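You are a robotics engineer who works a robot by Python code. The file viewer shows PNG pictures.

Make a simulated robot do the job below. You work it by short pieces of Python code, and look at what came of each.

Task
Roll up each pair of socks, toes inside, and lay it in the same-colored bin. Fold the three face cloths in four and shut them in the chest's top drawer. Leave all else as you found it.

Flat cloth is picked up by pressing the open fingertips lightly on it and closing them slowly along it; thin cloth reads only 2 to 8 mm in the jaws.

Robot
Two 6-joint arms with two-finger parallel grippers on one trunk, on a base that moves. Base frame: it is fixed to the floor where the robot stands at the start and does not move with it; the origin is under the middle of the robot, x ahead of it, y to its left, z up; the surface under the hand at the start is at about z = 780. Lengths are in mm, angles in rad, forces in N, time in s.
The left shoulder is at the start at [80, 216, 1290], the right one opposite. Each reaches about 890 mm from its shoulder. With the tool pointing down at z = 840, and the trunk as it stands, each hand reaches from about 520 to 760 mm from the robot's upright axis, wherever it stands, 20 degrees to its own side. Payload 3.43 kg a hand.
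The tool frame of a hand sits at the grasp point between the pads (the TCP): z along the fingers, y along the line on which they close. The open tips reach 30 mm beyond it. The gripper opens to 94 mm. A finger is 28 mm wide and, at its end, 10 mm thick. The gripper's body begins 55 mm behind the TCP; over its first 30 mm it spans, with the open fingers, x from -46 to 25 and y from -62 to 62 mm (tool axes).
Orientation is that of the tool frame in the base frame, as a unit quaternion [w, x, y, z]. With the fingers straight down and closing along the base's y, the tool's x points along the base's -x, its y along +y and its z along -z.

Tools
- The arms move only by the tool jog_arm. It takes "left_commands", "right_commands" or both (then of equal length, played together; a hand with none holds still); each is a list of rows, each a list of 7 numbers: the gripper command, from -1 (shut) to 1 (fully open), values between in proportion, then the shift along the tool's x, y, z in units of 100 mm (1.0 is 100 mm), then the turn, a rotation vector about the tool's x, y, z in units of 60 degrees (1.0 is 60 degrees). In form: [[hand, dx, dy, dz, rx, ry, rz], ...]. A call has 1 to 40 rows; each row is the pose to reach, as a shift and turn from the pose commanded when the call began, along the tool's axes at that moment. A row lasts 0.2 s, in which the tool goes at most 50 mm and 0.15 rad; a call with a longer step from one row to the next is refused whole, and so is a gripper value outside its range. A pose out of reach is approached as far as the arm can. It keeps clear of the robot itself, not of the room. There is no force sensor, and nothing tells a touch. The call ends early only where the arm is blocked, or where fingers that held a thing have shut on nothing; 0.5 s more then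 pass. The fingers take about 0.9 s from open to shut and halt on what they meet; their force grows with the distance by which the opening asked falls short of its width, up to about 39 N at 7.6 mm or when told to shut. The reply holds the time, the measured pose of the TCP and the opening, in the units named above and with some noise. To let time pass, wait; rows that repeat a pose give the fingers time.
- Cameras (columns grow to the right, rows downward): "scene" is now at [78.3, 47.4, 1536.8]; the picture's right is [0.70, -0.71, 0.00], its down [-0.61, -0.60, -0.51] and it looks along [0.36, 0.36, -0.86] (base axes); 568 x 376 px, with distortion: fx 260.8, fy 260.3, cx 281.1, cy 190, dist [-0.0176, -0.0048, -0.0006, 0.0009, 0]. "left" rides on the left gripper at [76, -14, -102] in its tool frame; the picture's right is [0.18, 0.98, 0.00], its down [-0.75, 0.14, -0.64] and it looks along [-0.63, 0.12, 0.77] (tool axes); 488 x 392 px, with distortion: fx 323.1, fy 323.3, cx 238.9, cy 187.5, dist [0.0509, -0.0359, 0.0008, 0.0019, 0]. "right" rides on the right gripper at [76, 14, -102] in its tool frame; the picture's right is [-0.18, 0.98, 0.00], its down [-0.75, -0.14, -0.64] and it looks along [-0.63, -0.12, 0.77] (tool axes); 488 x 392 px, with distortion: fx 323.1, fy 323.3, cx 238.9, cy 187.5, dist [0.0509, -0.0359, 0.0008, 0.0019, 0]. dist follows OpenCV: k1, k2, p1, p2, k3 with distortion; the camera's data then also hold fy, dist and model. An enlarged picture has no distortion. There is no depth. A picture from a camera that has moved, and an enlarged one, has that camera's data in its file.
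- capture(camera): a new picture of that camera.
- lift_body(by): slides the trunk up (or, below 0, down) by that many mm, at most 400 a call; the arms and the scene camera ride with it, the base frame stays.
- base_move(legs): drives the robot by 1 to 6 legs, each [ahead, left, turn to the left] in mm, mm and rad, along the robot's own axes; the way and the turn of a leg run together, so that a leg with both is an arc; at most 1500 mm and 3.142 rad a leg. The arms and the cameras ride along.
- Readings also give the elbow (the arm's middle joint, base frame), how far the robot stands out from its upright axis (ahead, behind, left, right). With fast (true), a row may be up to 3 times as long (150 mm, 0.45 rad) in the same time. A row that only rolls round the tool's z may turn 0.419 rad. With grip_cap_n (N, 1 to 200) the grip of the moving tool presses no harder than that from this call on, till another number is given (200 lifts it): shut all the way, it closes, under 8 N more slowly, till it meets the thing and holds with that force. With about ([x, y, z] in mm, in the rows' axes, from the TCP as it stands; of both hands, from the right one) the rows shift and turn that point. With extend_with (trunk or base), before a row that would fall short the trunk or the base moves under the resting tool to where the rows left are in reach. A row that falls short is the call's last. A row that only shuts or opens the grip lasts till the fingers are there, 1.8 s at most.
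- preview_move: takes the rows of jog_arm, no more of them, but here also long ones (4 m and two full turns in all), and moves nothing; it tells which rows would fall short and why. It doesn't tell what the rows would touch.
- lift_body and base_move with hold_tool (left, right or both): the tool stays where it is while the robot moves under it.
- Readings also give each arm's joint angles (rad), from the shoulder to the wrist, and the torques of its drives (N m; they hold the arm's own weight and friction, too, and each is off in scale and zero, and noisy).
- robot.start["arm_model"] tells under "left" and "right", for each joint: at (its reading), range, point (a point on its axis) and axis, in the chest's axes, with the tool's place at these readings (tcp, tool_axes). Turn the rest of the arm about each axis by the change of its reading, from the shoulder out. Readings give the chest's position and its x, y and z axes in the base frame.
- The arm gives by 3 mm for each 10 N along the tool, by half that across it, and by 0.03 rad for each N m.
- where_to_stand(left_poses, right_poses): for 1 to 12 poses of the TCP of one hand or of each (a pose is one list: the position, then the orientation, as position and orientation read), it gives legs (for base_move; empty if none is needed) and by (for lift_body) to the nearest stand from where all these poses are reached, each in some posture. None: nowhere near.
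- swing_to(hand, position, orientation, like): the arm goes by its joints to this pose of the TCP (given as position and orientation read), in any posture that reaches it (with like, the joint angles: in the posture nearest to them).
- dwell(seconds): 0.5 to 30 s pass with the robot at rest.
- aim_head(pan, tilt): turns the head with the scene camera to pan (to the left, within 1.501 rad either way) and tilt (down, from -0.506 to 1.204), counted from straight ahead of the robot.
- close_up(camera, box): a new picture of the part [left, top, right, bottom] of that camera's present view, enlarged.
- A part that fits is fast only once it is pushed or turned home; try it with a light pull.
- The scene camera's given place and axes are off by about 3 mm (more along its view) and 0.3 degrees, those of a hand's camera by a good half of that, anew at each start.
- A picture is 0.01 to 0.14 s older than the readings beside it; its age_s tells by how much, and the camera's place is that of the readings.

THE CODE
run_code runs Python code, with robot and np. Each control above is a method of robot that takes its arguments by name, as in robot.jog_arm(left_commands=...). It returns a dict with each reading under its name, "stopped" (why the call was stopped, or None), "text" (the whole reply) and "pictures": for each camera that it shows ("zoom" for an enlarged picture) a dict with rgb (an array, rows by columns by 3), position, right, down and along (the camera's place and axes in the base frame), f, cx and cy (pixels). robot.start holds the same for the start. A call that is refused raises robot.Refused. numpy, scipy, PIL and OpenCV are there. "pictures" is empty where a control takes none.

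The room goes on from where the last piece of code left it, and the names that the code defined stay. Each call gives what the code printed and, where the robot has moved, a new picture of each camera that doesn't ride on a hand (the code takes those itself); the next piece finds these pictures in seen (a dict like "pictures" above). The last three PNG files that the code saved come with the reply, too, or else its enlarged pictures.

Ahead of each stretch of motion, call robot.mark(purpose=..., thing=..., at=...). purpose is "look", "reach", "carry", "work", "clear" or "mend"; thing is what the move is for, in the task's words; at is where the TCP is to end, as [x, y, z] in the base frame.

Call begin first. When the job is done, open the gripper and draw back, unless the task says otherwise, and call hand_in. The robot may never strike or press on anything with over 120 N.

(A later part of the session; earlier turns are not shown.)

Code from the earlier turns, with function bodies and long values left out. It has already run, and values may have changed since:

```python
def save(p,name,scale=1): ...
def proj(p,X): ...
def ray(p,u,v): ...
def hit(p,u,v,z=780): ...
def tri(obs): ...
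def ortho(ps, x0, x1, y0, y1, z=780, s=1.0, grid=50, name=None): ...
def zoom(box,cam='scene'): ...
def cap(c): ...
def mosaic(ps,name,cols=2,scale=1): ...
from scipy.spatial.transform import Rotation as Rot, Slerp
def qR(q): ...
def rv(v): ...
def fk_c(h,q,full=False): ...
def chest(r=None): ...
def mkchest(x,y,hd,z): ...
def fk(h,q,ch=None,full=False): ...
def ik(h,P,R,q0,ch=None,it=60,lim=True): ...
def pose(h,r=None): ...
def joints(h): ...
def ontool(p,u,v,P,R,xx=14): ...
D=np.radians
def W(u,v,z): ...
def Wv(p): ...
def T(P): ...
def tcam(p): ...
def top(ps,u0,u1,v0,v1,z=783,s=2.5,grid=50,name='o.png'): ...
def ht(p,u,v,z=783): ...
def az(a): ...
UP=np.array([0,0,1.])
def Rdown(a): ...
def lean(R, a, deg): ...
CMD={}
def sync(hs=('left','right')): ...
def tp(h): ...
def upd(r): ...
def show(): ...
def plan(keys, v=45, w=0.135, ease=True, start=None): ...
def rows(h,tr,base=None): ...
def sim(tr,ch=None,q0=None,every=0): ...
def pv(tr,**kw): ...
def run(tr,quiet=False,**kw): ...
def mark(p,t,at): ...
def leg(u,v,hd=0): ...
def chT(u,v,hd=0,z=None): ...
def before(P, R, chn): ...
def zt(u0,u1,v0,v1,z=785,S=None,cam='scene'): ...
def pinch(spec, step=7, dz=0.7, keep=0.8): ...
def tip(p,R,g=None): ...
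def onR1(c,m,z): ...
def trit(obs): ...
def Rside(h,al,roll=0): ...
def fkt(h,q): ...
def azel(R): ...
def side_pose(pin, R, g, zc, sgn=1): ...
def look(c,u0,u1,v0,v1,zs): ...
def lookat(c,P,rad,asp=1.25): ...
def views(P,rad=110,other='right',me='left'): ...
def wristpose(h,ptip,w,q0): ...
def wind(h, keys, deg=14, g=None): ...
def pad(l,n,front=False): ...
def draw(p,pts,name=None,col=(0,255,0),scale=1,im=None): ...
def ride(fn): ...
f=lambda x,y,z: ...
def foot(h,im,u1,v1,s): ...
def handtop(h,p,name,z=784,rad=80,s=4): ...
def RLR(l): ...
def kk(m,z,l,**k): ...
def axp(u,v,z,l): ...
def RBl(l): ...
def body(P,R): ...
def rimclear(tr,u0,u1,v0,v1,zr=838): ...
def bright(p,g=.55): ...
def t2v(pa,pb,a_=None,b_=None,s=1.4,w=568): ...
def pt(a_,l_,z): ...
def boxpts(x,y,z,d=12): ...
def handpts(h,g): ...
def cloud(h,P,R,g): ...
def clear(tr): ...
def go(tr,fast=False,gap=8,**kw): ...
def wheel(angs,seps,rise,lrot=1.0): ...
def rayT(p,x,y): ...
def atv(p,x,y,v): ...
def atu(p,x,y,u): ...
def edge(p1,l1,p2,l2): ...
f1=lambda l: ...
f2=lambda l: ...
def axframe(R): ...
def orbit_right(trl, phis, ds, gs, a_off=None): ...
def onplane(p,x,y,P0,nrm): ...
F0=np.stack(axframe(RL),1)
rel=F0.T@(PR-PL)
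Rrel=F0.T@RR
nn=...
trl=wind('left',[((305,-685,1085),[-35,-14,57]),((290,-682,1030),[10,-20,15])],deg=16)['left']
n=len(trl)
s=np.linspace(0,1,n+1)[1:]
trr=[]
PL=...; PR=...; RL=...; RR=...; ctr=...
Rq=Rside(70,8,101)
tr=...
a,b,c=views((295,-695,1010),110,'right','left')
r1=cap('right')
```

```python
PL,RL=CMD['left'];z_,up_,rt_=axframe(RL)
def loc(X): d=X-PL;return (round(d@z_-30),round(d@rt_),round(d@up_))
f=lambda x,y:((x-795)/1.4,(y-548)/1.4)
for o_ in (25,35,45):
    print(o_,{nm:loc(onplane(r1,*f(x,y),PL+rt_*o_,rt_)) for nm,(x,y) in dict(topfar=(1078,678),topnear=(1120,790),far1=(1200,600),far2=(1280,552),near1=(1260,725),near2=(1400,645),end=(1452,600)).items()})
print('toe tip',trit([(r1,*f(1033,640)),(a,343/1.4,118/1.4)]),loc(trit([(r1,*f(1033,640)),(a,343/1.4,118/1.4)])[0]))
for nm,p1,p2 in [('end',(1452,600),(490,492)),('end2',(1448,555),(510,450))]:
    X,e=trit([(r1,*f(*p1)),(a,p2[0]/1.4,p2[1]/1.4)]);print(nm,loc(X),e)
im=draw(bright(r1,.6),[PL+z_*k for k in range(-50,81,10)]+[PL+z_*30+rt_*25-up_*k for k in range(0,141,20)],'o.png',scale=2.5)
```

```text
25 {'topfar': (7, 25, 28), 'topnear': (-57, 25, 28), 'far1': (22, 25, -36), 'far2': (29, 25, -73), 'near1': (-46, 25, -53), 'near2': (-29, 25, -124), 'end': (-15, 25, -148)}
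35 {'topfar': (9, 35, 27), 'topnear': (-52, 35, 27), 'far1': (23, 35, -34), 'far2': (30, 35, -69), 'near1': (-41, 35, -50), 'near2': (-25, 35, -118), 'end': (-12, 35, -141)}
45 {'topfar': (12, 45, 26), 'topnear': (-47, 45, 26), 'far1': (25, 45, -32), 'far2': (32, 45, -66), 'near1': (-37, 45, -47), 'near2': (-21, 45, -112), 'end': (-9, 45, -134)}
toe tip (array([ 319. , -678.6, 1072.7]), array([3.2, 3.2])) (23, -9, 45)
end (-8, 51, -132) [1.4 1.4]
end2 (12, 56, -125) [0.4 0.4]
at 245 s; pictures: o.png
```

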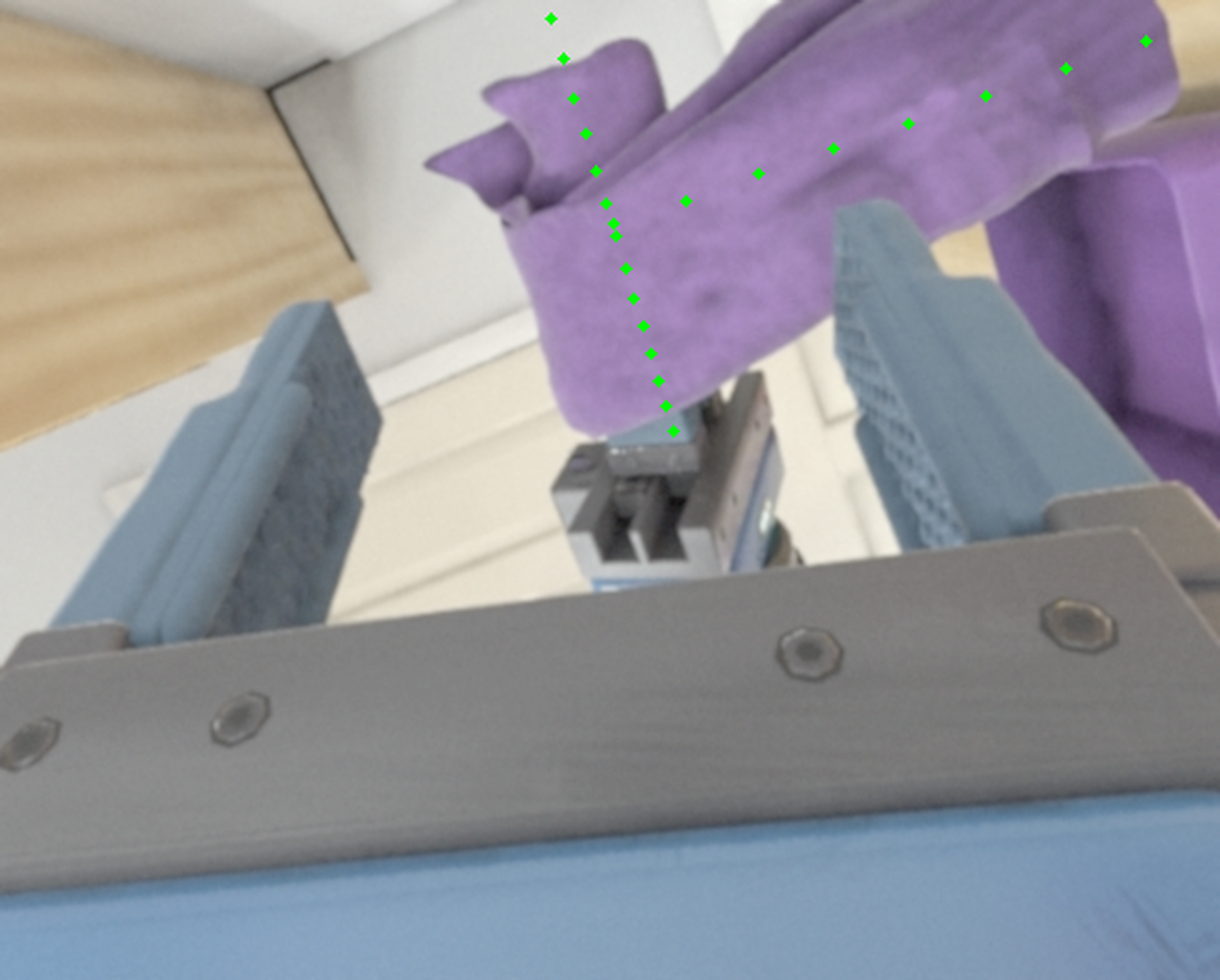

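```python
Rq=Rside(77,5,95)
def at(ax,rt,up): return PL+z_*(30+ax)+rt_*rt+up_*up
RL2=RL@rv([0,0,-D(25)])
keys=[{'right':tip(at(-5,55,8),Rq,88),'left':(PL,RL,0),'v':30},
      {'right':tip(at(-4,10,10),Rq,88),'left':(PL,RL@rv([0,0,-D(8)]),0),'v':22},
      {'right':tip(at(2,-22,11),Rq,88),'left':(PL,RL@rv([0,0,-D(20)]),0),'v':18},
      {'right':tip(at(18,-24,10),Rq,80),'left':(PL,RL2,0),'v':12}]
tr=plan(keys);mark('mend','purple socks',tr['right'][-1][0])
if go(tr): sync()
a,b,c=views((300,-685,1015),90,'right','left');r1=cap('right');mosaic([a,bright(b,.6),bright(c,.6),bright(r1,.6)],'m1.png',2,1.4)
```

```text
left 8 rows; worst 0.0 min [-10.  -2.   0. 107.   9. -20.  16.] max [-10.  -2.   0. 107.   9. -20.  41.] end [-10.  -2.   0. 107.   9. -20.  41.] elbow zmin 1007
right 8 rows; worst 0.0 min [ -12.   19.    0.   59.   79.  -73. -171.] max [  -2.   33.    0.   82.   84.  -65. -156.] end [ -12.   33.    0.   59.   84.  -65. -171.] elbow zmin 1041
hand gap min 10 at row 7 lowest {'left': 954, 'right': 980}
every row is in reach
t 246.8 stopped None chest [-352.2 -787.8 1370.4] hd 0.2
  left [ 261.5 -674.8 1032.8] err [0.1 0.3 0. ] [-0.2  0.1 -0.4] open 6.2 q [ -9.  -2.   0. 107.  11. -20.  39.] tau [-0.12, 8.41, -0.02, 8.46, 0.13, 1.12, 0.1]
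  right [ 307.5 -691.6 1041. ] err [-0.1  0.1 -0.1] [ 0.2 -0.2  0. ] open 80.3 q [ -12.   33.    0.   59.   84.  -65. -171.] tau [-0.08, 15.05, -0.14, 11.07, 1.4, 0.15, 0.07]
at 247 s; pictures: scene, m1.png
```

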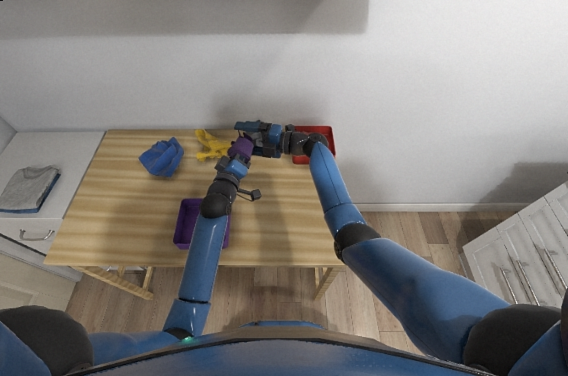

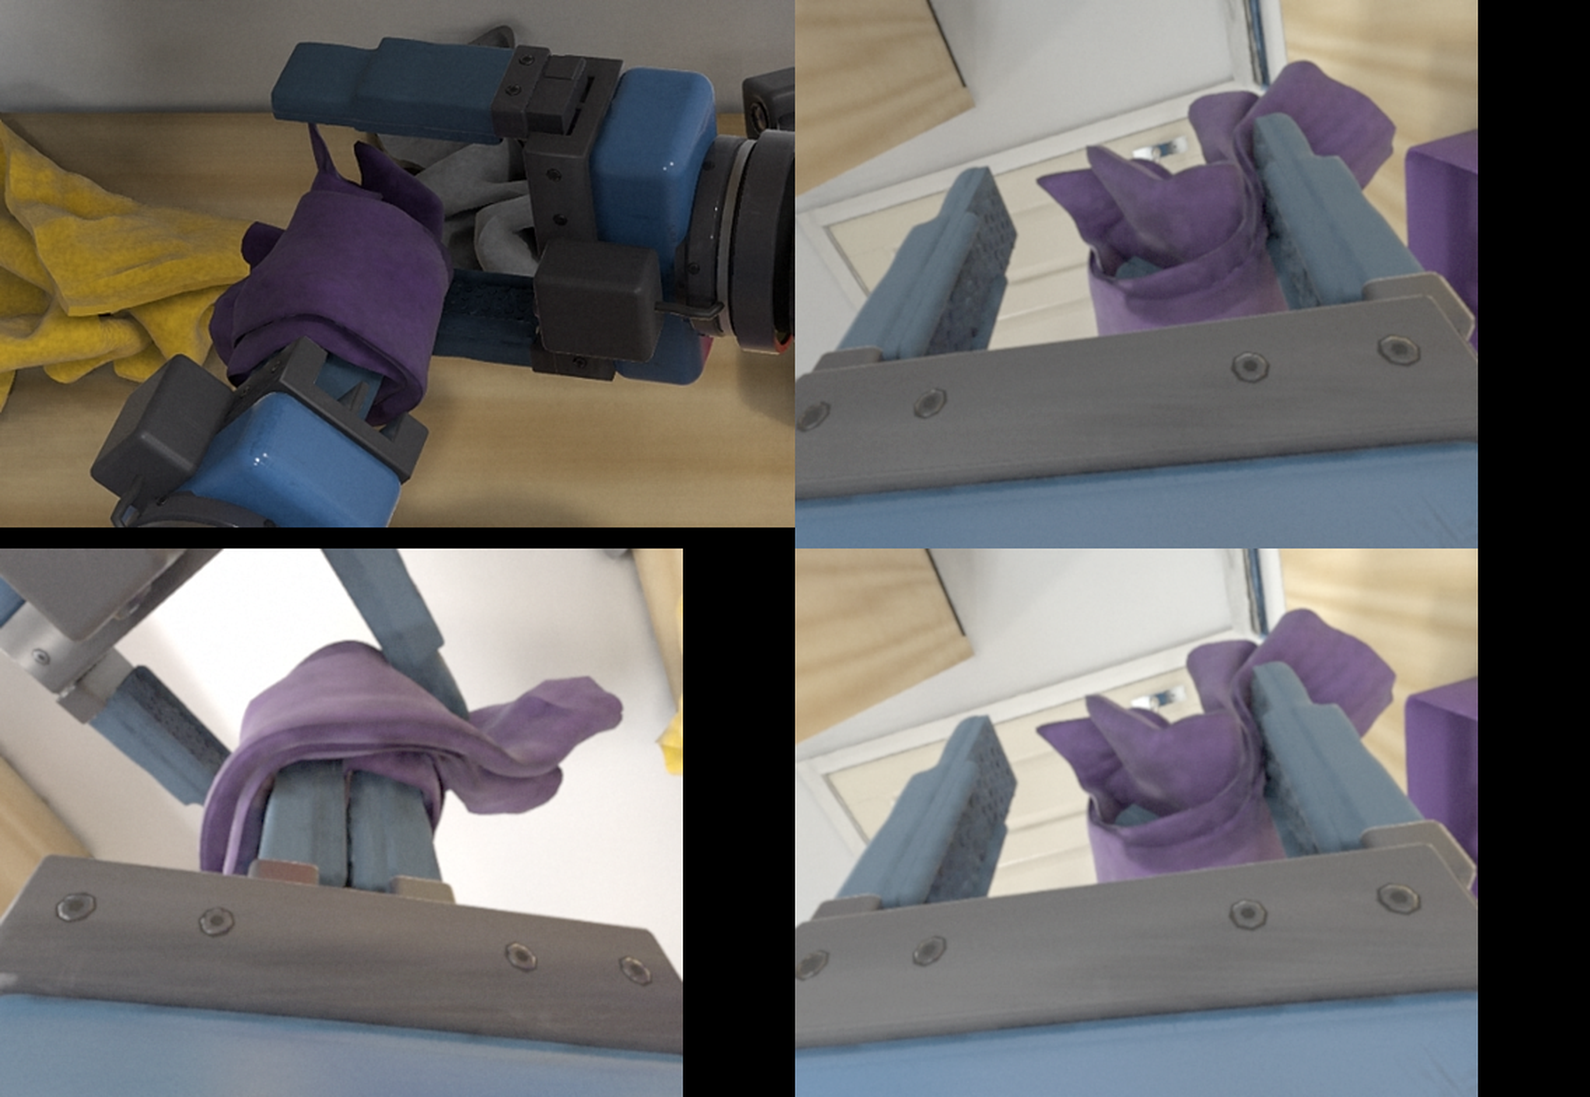

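```python
PR,RR=CMD['right']
rows_=[(PR+up_*dz+z_*da,RR,g) for dz,da,g in [(-3,0,66),(-7,0,52),(-11,.5,38),(-14,1,24),(-16,1,10),(-16,1,0)]]+[(PR+up_*-16+z_*1,RR,0)]*2
mark('mend','purple socks',rows_[-1][0])
run({'right':rows_},grip_cap_n=22)
a,b,c=views((300,-685,1015),90,'right','left');r1=cap('right');mosaic([a,bright(b,.6),bright(c,.6)],'m1.png',2,1.4)
```

```text
t 248.7 stopped None chest [-351.9 -787.8 1370.4] hd 0.2
  left [ 261.6 -674.9 1032.8] err [ 0.1 -0.1  0. ] [0. 0. 0.] open 6.2 q [ -9.  -2.   0. 107.  11. -20.  39.] tau [-0.11, 8.63, -0.04, 8.18, 0.13, 1.03, 0.12]
  right [ 306.7 -691.6 1028.2] err [-0.4 -0.1  3.2] [-0.4  0.2 -0.5] open 50.7 q [ -12.   32.    0.   58.   84.  -65. -173.] tau [0.34, 15.42, -0.17, 11.56, 1.6, -0.05, 0.1]
at 250 s; pictures: scene, m1.png
```

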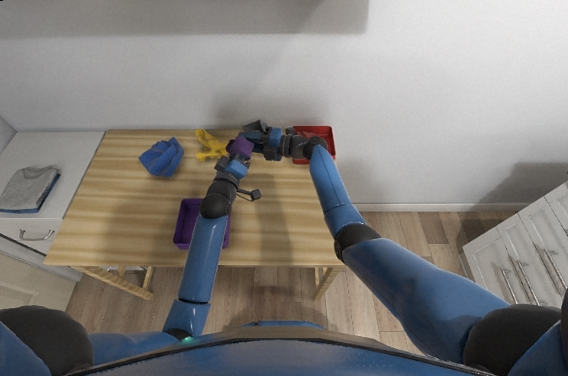

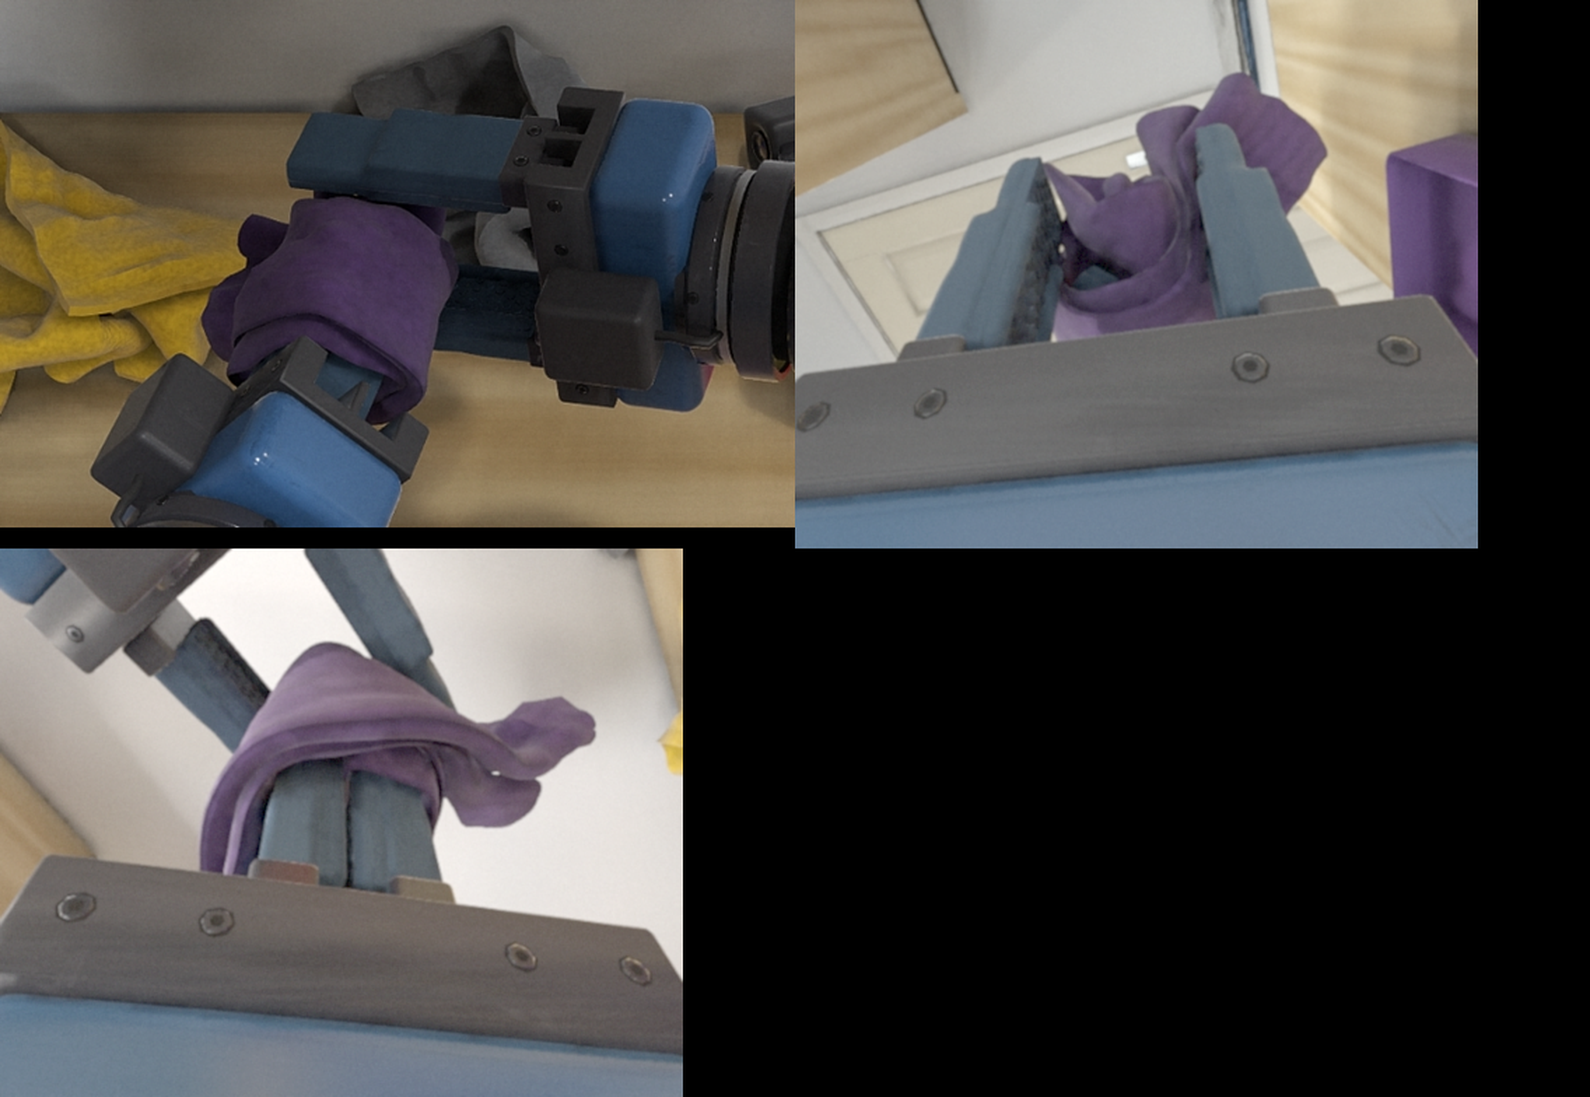

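```python
PL,RL=CMD['left']
run({'left':[(PL,RL,13)]+[(PL-z_*d,RL,13) for d in (0,3,7)]})
a,b,c=views((300,-685,1015),90,'right','left');mosaic([a,bright(b,.6),bright(c,.6)],'m1.png',2,1.4)
```

```text
t 252.7 stopped None chest [-352.  -787.8 1370.4] hd 0.2
  left [ 254.7 -673.  1036.5] err [-0.1  0.3  3.1] [ 0.  -0.5  0. ] open 12.1 q [ -9.  -3.   0. 108.  11. -20.  39.] tau [-0.56, 4.73, 0.01, 5.3, -0.09, -0.02, 0.13]
  right [ 306.2 -691.6 1027.3] err [-0.9 -0.1  2.3] [-0.4  0.2 -0.4] open 12.9 q [ -12.   32.    0.   57.   84.  -65. -173.] tau [0.03, 18.15, -0.07, 14.06, 2.84, 0.17, 0.12]
at 253 s; pictures: scene, m1.png
```

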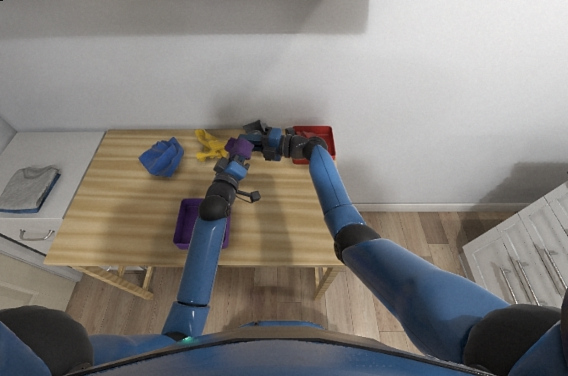

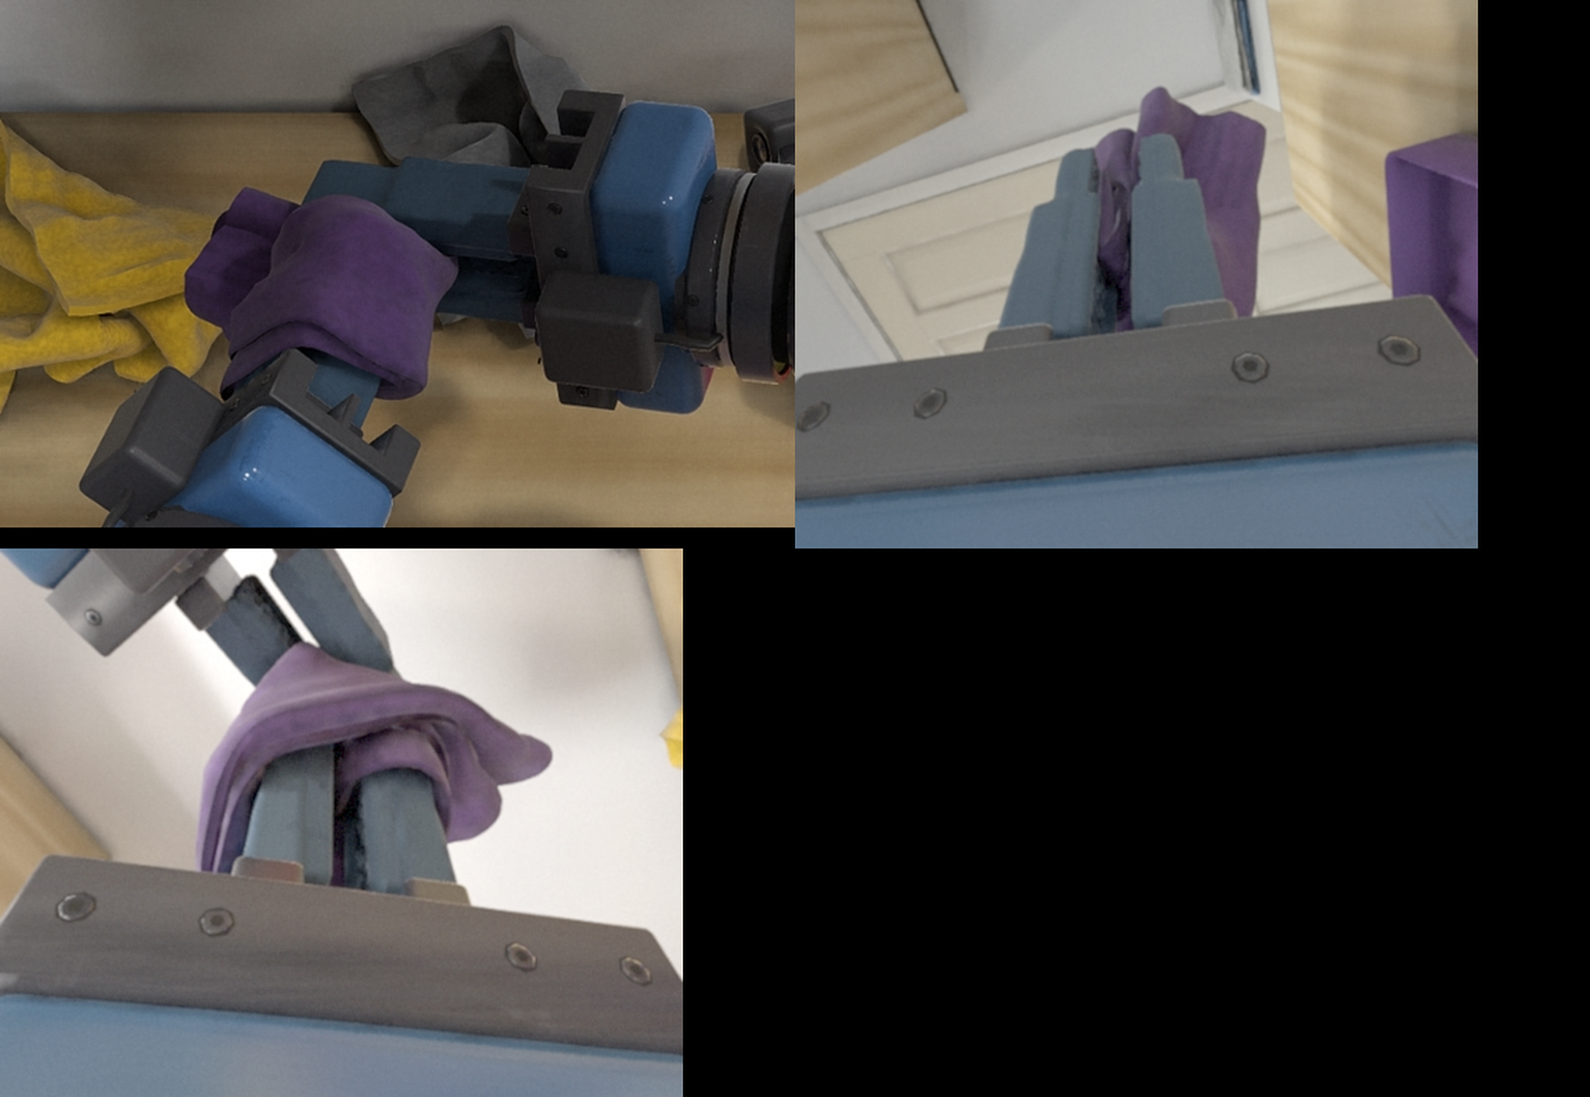

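```python
P0,RL=CMD['left']
mark('clear','purple socks',P0-z_*95)
run({'left':[(P0-z_*d+UP*u,RL,13) for d,u in [(3,4),(9,6),(18,6),(30,6),(45,6),(62,6),(80,6),(92,6)]]})
a,b,c=views((285,-680,1025),90,'right','left');b2=zoom([130,20,400,240],'left');mosaic([a,bright(b,.6),bright(c,.6),bright(b2,.6)],'m1.png',2,1.4)
```

```text
t 255.3 stopped None chest [-352.2 -787.8 1370.4] hd 0.2
  left [ 165.1 -653.5 1048.1] err [-0.3 -0.6  0.5] [ 0.1 -0.  -0. ] open 13.3 q [ -8. -18.   0. 124.  14. -22.  36.] tau [0.35, 3.64, 0.05, 8.65, 0.15, 1.23, 0.06]
  right [ 306.5 -691.8 1028.6] err [-0.6 -0.3  3.6] [-0.4  0.3 -0.4] open 12.5 q [ -12.   32.    0.   57.   84.  -65. -173.] tau [-0.1, 14.74, -0.16, 10.93, 1.37, 0.03, -0.01]
at 257 s; pictures: scene, m1.png
```

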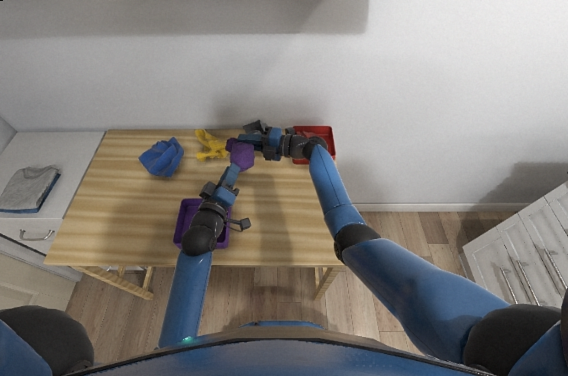

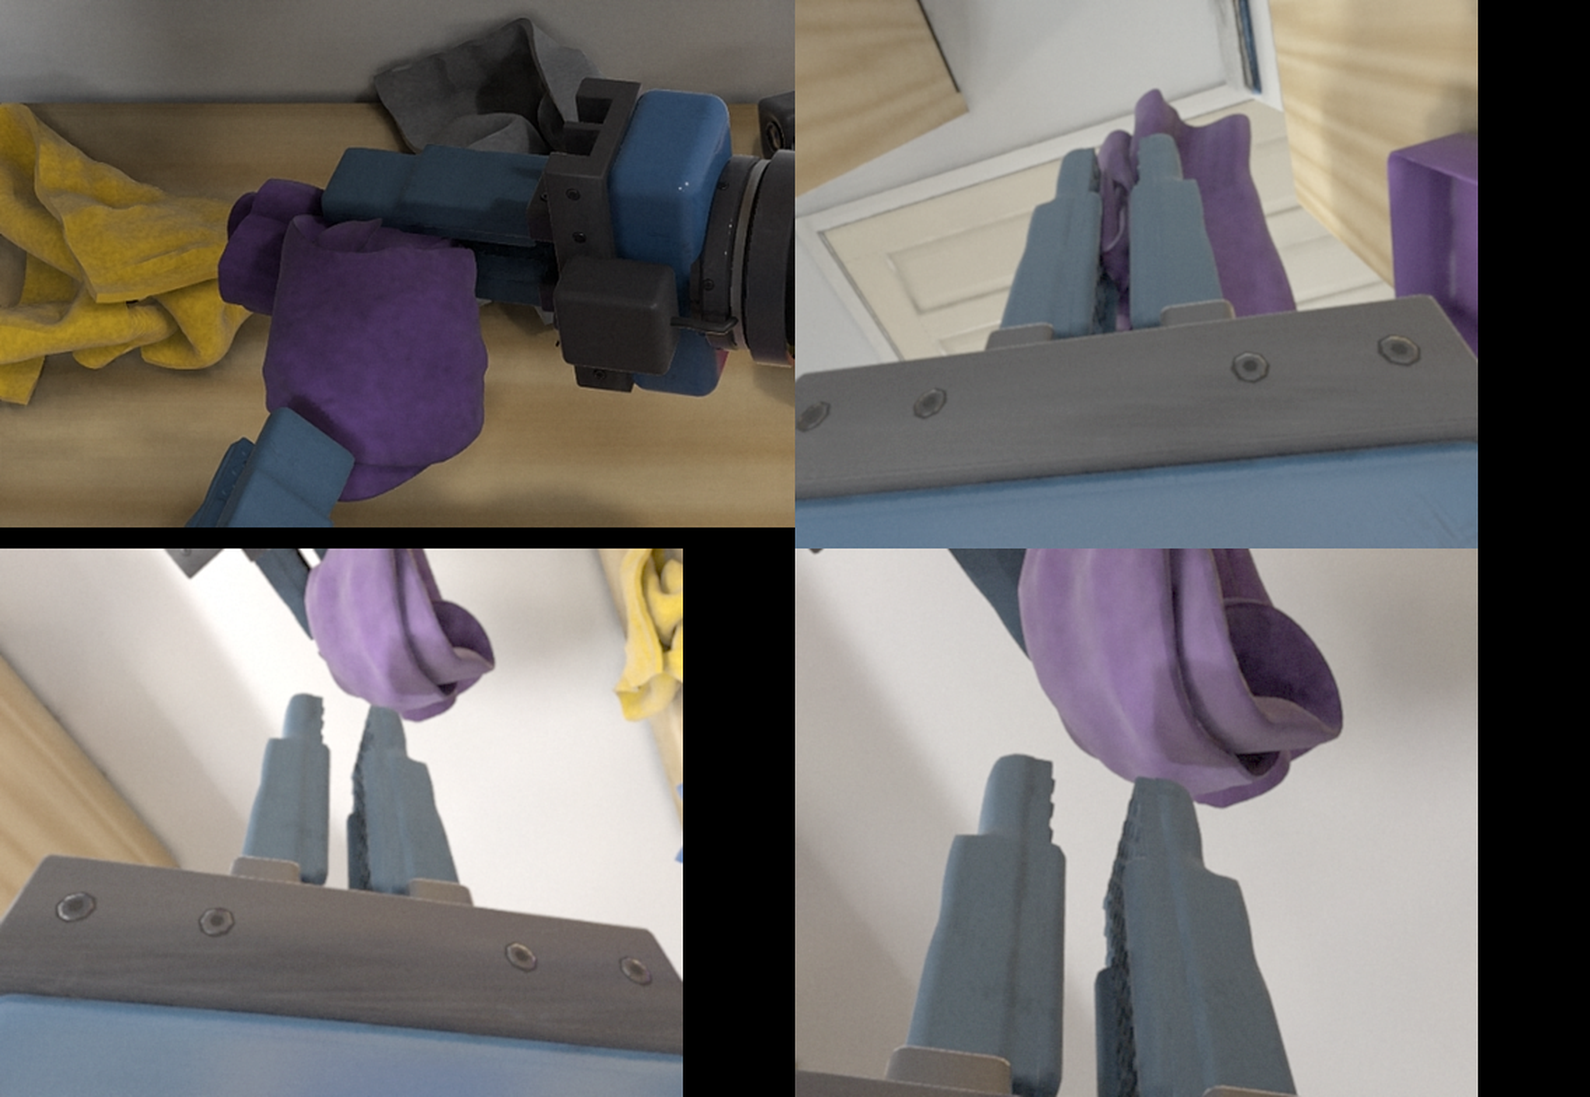

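```python
sync()
Rd=Rdown(-90)
K1=tip((160,-567,872),lean(Rd,0,25),0)
PL,RL=CMD['left'];PR,RR=CMD['right']
Lw=(np.array([105,-380,925.]),Rdown(115),13)
Rm=Slerp([0,1],Rot.from_matrix([RR,K1[1]]))([.3,.75]).as_matrix()
Lm=Slerp([0,1],Rot.from_matrix([RL,Lw[1]]))([.35,.8]).as_matrix()
tr=plan([{'left':(np.array([130,-520,1030.]),Lm[0],13),'right':(np.array([275,-690,1020.]),Rm[0],0)},
         {'left':(np.array([110,-405,965.]),Lm[1],13),'right':(np.array([180,-600,960.]),Rm[1],0)},
         {'left':Lw,'right':K1}])
sim(tr,every=4);mark('mend','purple socks',K1[0])
if go(tr): sync()
a,b,c=views((150,-540,850),110,'left','right');mosaic([a,bright(b,.6),bright(c,.6),bright(cap('left'),.6)],'m1.png',2,1.4)
```

```text
left 0 [ 161.5 -640.8 1047.6] [ -3. -18.   0. 125.  27. -27.  21.] 0.0 elbow [-348.5 -567.6 1014.4]
left 4 [ 136.3 -548.1 1036.2] [ 26. -10.   0. 127.  52. -74. -18.] 0.0 elbow [-295.1 -583.3 1007.2]
left 8 [ 121.7 -475.  1013.9] [  35.    4.    0.  120.   47. -104.  -37.] 0.0 elbow [-222.  -537.3 1011.5]
left 12 [ 112.1 -416.6  976.2] [  34.   12.    0.  110.   28. -115.  -63.] 9.9 elbow [-178.7 -509.  1024.3]
left 16 [ 105.6 -382.7  931.4] [  28.   14.    0.  103.    3. -115.  -89.] 5.5 elbow [-164.5 -514.9 1027.4]
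left 18 rows; worst 35.5 min [  -3.  -18.    0.  102.   -0. -115.  -92.] max [ 35.  14.   0. 128.  52. -27.  21.] end [  27.   14.    0.  102.   -0. -115.  -92.] elbow zmin 1006
right 0 [ 305.3 -691.8 1028.5] [ -12.   31.    0.   61.   82.  -63. -169.] 0.0 elbow [ -58.3 -956.7 1079.5]
right 4 [ 285.2 -690.7 1023.3] [ -17.   22.    0.   81.   57.  -56. -137.] 0.0 elbow [-107.8 -954.7 1049.2]
right 8 [ 248.1 -672.  1008.3] [ -26.   18.    0.   94.   24.  -58. -101.] 0.0 elbow [-142.7 -940.3 1036.1]
right 12 [ 192.9 -613.4  972.3] [-42.  20.   0.  91.  -6. -68. -67.] 0.0 elbow [-154.4 -898.1 1042.4]
right 16 [ 151.7 -571.6  909.7] [-52.  31.   0.  68. -19. -80. -40.] 0.0 elbow [-137.5 -831.7 1079. ]
right 18 rows; worst 0.0 min [ -53.   17.    0.   61.  -20.  -81. -169.] max [-12.  33.   0.  95.  82. -55. -37.] end [-53.  33.   0.  63. -20. -81. -37.] elbow zmin 1036
left 18 rows; worst 35.5 min [  -3.  -18.    0.  102.   -0. -115.  -92.] max [ 35.  14.   0. 128.  52. -27.  21.] end [  27.   14.    0.  102.   -0. -115.  -92.] elbow zmin 1006
right 18 rows; worst 0.0 min [ -53.   17.    0.   61.  -20.  -81. -169.] max [-12.  33.   0.  95.  82. -55. -37.] end [-53.  33.   0.  63. -20. -81. -37.] elbow zmin 1036
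hand gap min 59 at row 17 lowest {'left': 895, 'right': 867}
left hand would fall short: row 13, 14, 15, 16, 17, 18 (row 13: joint 5 at its end (1 is at the shoulder); short by 16.0 mm and 0.14 rad; another posture of the arm reaches the last pose; with extend_with the robot looks for a place from which the rows are in reach)
NOT RUN
at 257 s; pictures: scene, m1.png
```

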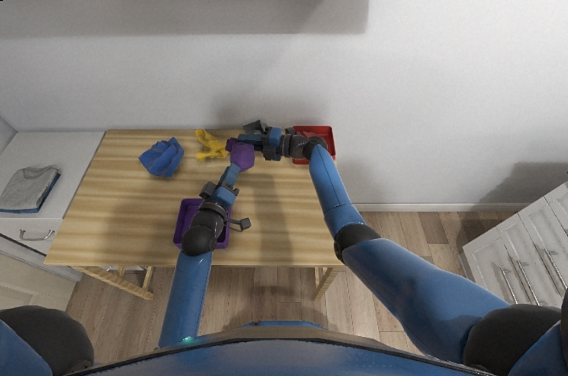

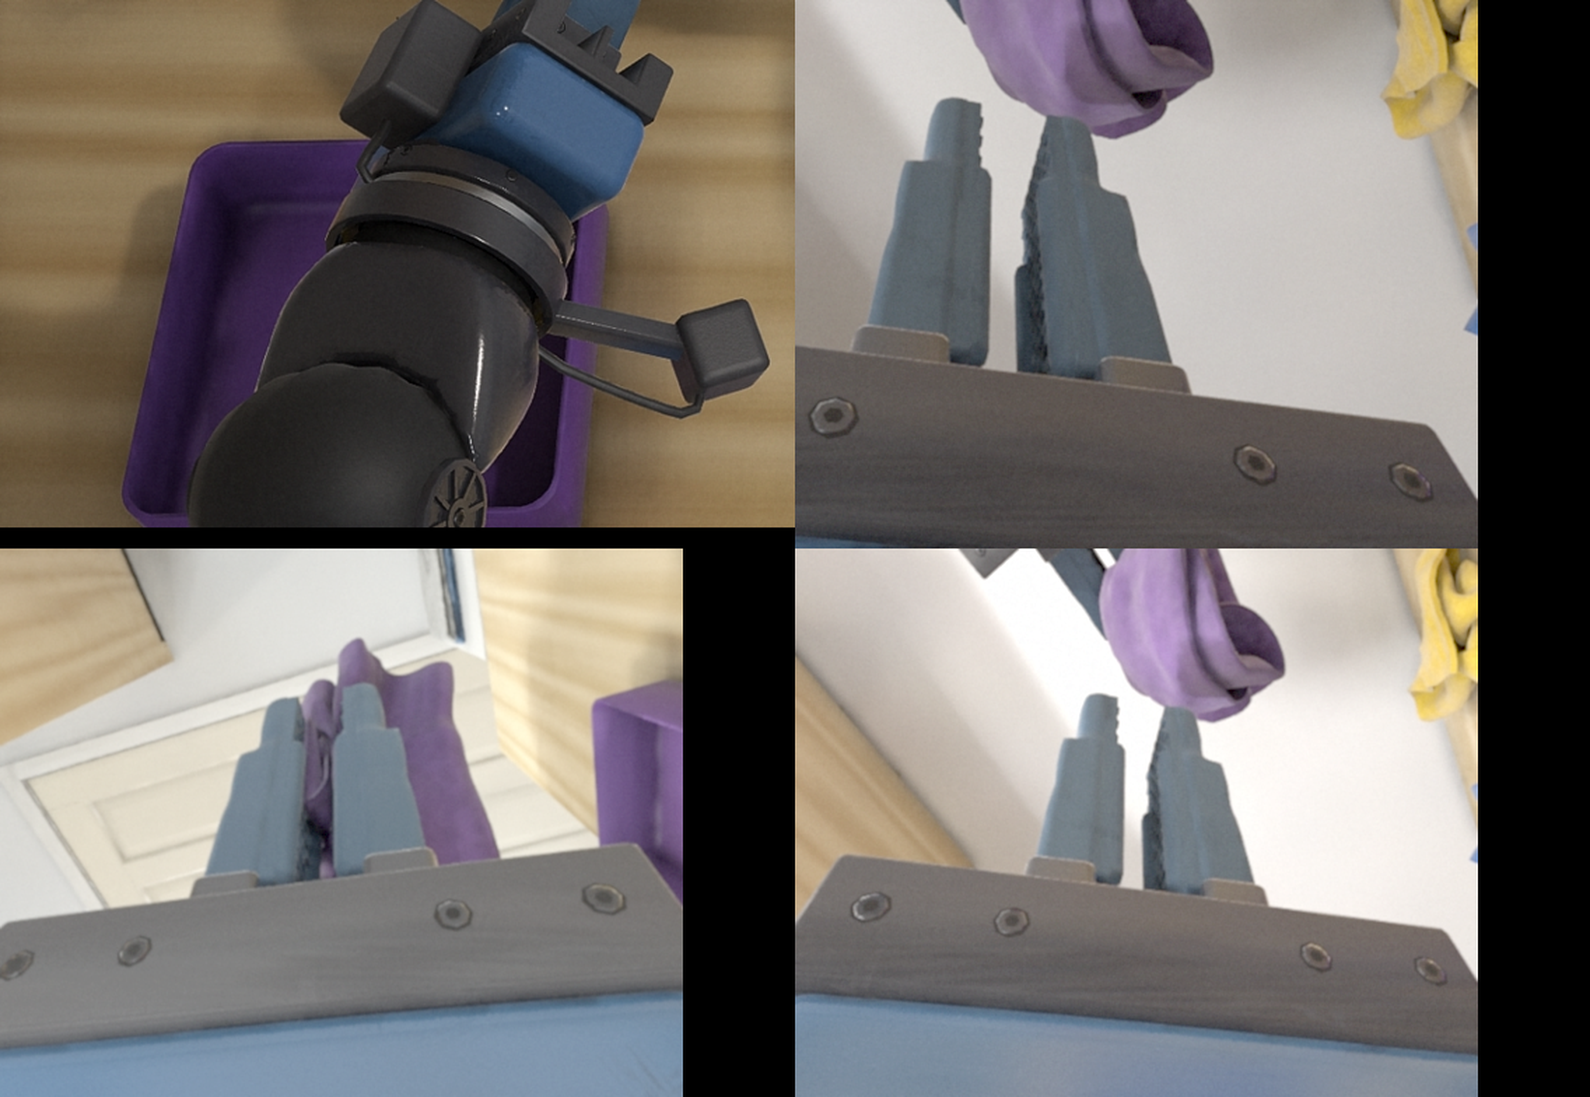

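```python
Lw=(np.array([125,-385,915.]),lean(Rdown(112),-20,20),13)
Lm=Slerp([0,1],Rot.from_matrix([RL,Lw[1]]))([.3,.75]).as_matrix()
tr=plan([{'left':(np.array([150,-520,1020.]),Lm[0],13),'right':(np.array([275,-690,1020.]),Rm[0],0)},
         {'left':(np.array([132,-410,955.]),Lm[1],13),'right':(np.array([180,-600,960.]),Rm[1],0)},
         {'left':Lw,'right':K1}])
mark('mend','purple socks',K1[0])
if go(tr): sync()
a,b,c=views((150,-540,850),110,'left','right');mosaic([a,bright(b,.6),bright(c,.6),bright(cap('left'),.6)],'m1.png',2,1.4)
```

```text
left 17 rows; worst 0.0 min [  -3.  -18.    0.  105.   16. -102.  -96.] max [ 38.   8.   0. 125.  56. -26.  19.] end [  33.    8.    0.  105.   16. -100.  -96.] elbow zmin 1006
right 17 rows; worst 0.0 min [ -53.   17.    0.   61.  -20.  -81. -168.] max [-12.  33.   0.  95.  81. -55. -37.] end [-53.  33.   0.  63. -20. -81. -37.] elbow zmin 1035
hand gap min 63 at row 16 lowest {'left': 879, 'right': 867}
every row is in reach
t 260.7 stopped None chest [-352.  -787.6 1370.4] hd 0.2
  left [ 123.6 -385.3  914. ] err [-1.4 -0.3 -1. ] [0.  0.1 0.1] open 13.3 q [  33.    8.    0.  105.   16. -100.  -96.] tau [-0.18, 10.38, -0.01, 7.72, 0.24, 0.32, 0.12]
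  right [ 146.3 -567.5  899.5] err [-1.  -0.5  0.3] [-0.  -0.1  0.3] open 11.7 q [-53.  33.   0.  64. -20. -81. -37.] tau [0.76, 14.46, -0.09, 10.63, -0.38, 0.17, 0.02]
at 261 s; pictures: scene, m1.png
```

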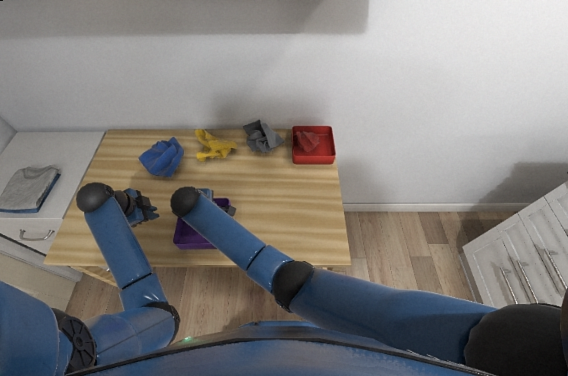

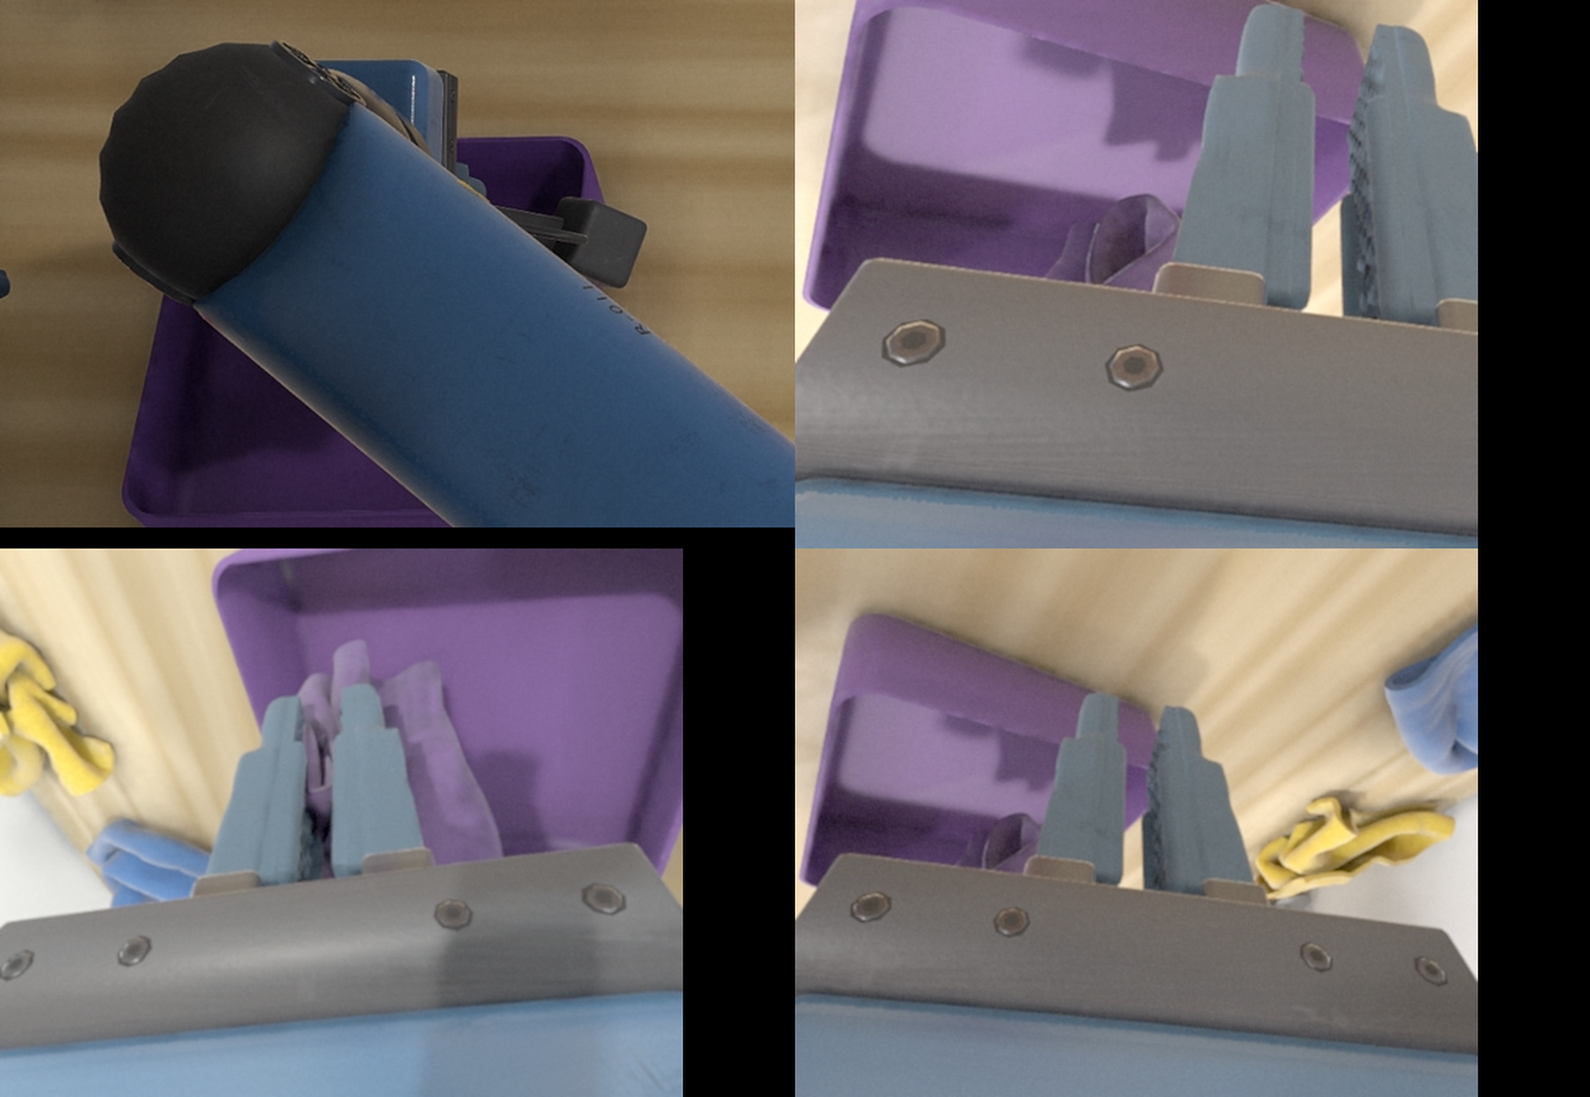

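```python
PR,RR=CMD['right'];rc=cap('right')
def tl(X): return (RR.T@(X-PR)).round()
for nm,(x,y) in dict(far=(350,640),near=(435,662),A=(318,675),side=(495,830)).items():
    print(nm,[tl(onplane(rc,x/1.4,(y-548)/1.4,PR+RR[:,0]*k,RR[:,0])) for k in (10,-15,-40,-60)])
for nm,(x,y,z) in dict(rimcorner=(213,575,837),rimfar=(263,725,837),rimnear=(682,830,837),floor1=(675,600,783),floor2=(635,835,783),floor3=(305,612,783)).items():
    print(nm,ht(rc,x/1.4,(y-548)/1.4,z))
```

```text
far [array([10.,  8., 86.]), array([-15.,   6., 157.]), array([-40.,   4., 227.]), array([-60.,   2., 284.])]
near [array([10., 37., 50.]), array([-15.,  45., 107.]), array([-40.,  54., 164.]), array([-60.,  61., 210.])]
A [array([10., -5., 57.]), array([-15., -11., 116.]), array([-40., -18., 176.]), array([-60., -24., 224.])]
side [array([ 10.,  35., -35.]), array([-15.,  42., -10.]), array([-40.,  50.,  15.]), array([-60.,  56.,  36.])]
rimcorner [ 219.3 -610.1  837. ]
rimfar [ 218.3 -545.1  837. ]
rimnear [  50.1 -515.9  837. ]
floor1 [  63.9 -575.6  783. ]
floor2 [  52.9 -462.1  783. ]
floor3 [ 215.7 -577.6  783. ]
at 261 s; pictures: none, as the robot has not moved
```

```python
v0=-568
keys=[{'right':tip((184,v0,842),lean(Rd,0,32),0),'v':25},
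      {'right':tip((168,v0,820),lean(Rd,0,32),0),'v':14},
      {'right':tip((135,v0,805),lean(Rd,0,26),0),'v':14},
      {'right':tip((100,v0,797),lean(Rd,0,13),0),'v':14},
      {'right':tip((84,v0,795),lean(Rd,0,3),0),'v':12}]
tr=plan(keys);print(rimclear(tr['right'],52,220,-609,-441));mark('mend','purple socks',tr['right'][-1][0])
go(tr)
a,b,c=views((100,-535,810),90,'left','right');mosaic([a,bright(b,.6),bright(c,.6),bright(zoom([130,10,400,230],'right'),.6)],'m1.png',2,1.4)
```

```text
16.848611250752356
right 11 rows; worst 0.0 min [-55.  31.   0.  48. -28. -82. -38.] max [-52.  36.   0.  60.  -2. -67. -29.] end [-52.  36.   0.  48.  -2. -82. -38.] elbow zmin 1079
hand gap min 64 at row 0 lowest {'right': 794}
every row is in reach
t 263.7 stopped None chest [-351.9 -787.6 1370.4] hd 0.2
  left [ 123.6 -385.4  913.9] err [ 0.1 -0.1 -0.1] [-0.2  0.   0.1] open 13.3 q [  33.    8.    0.  105.   16. -100.  -96.] tau [-0.08, 10.88, 0.03, 7.47, 0.25, 0.3, 0.06]
  right [  83.2 -567.5  825.6] err [0.8 0.5 0.6] [-0.   0.2 -0.2] open 11.7 q [-52.  36.   0.  48.  -2. -82. -38.] tau [0.23, 15.07, -0.17, 8.75, 0.16, -0.17, -0.02]
at 264 s; pictures: scene, m1.png
```

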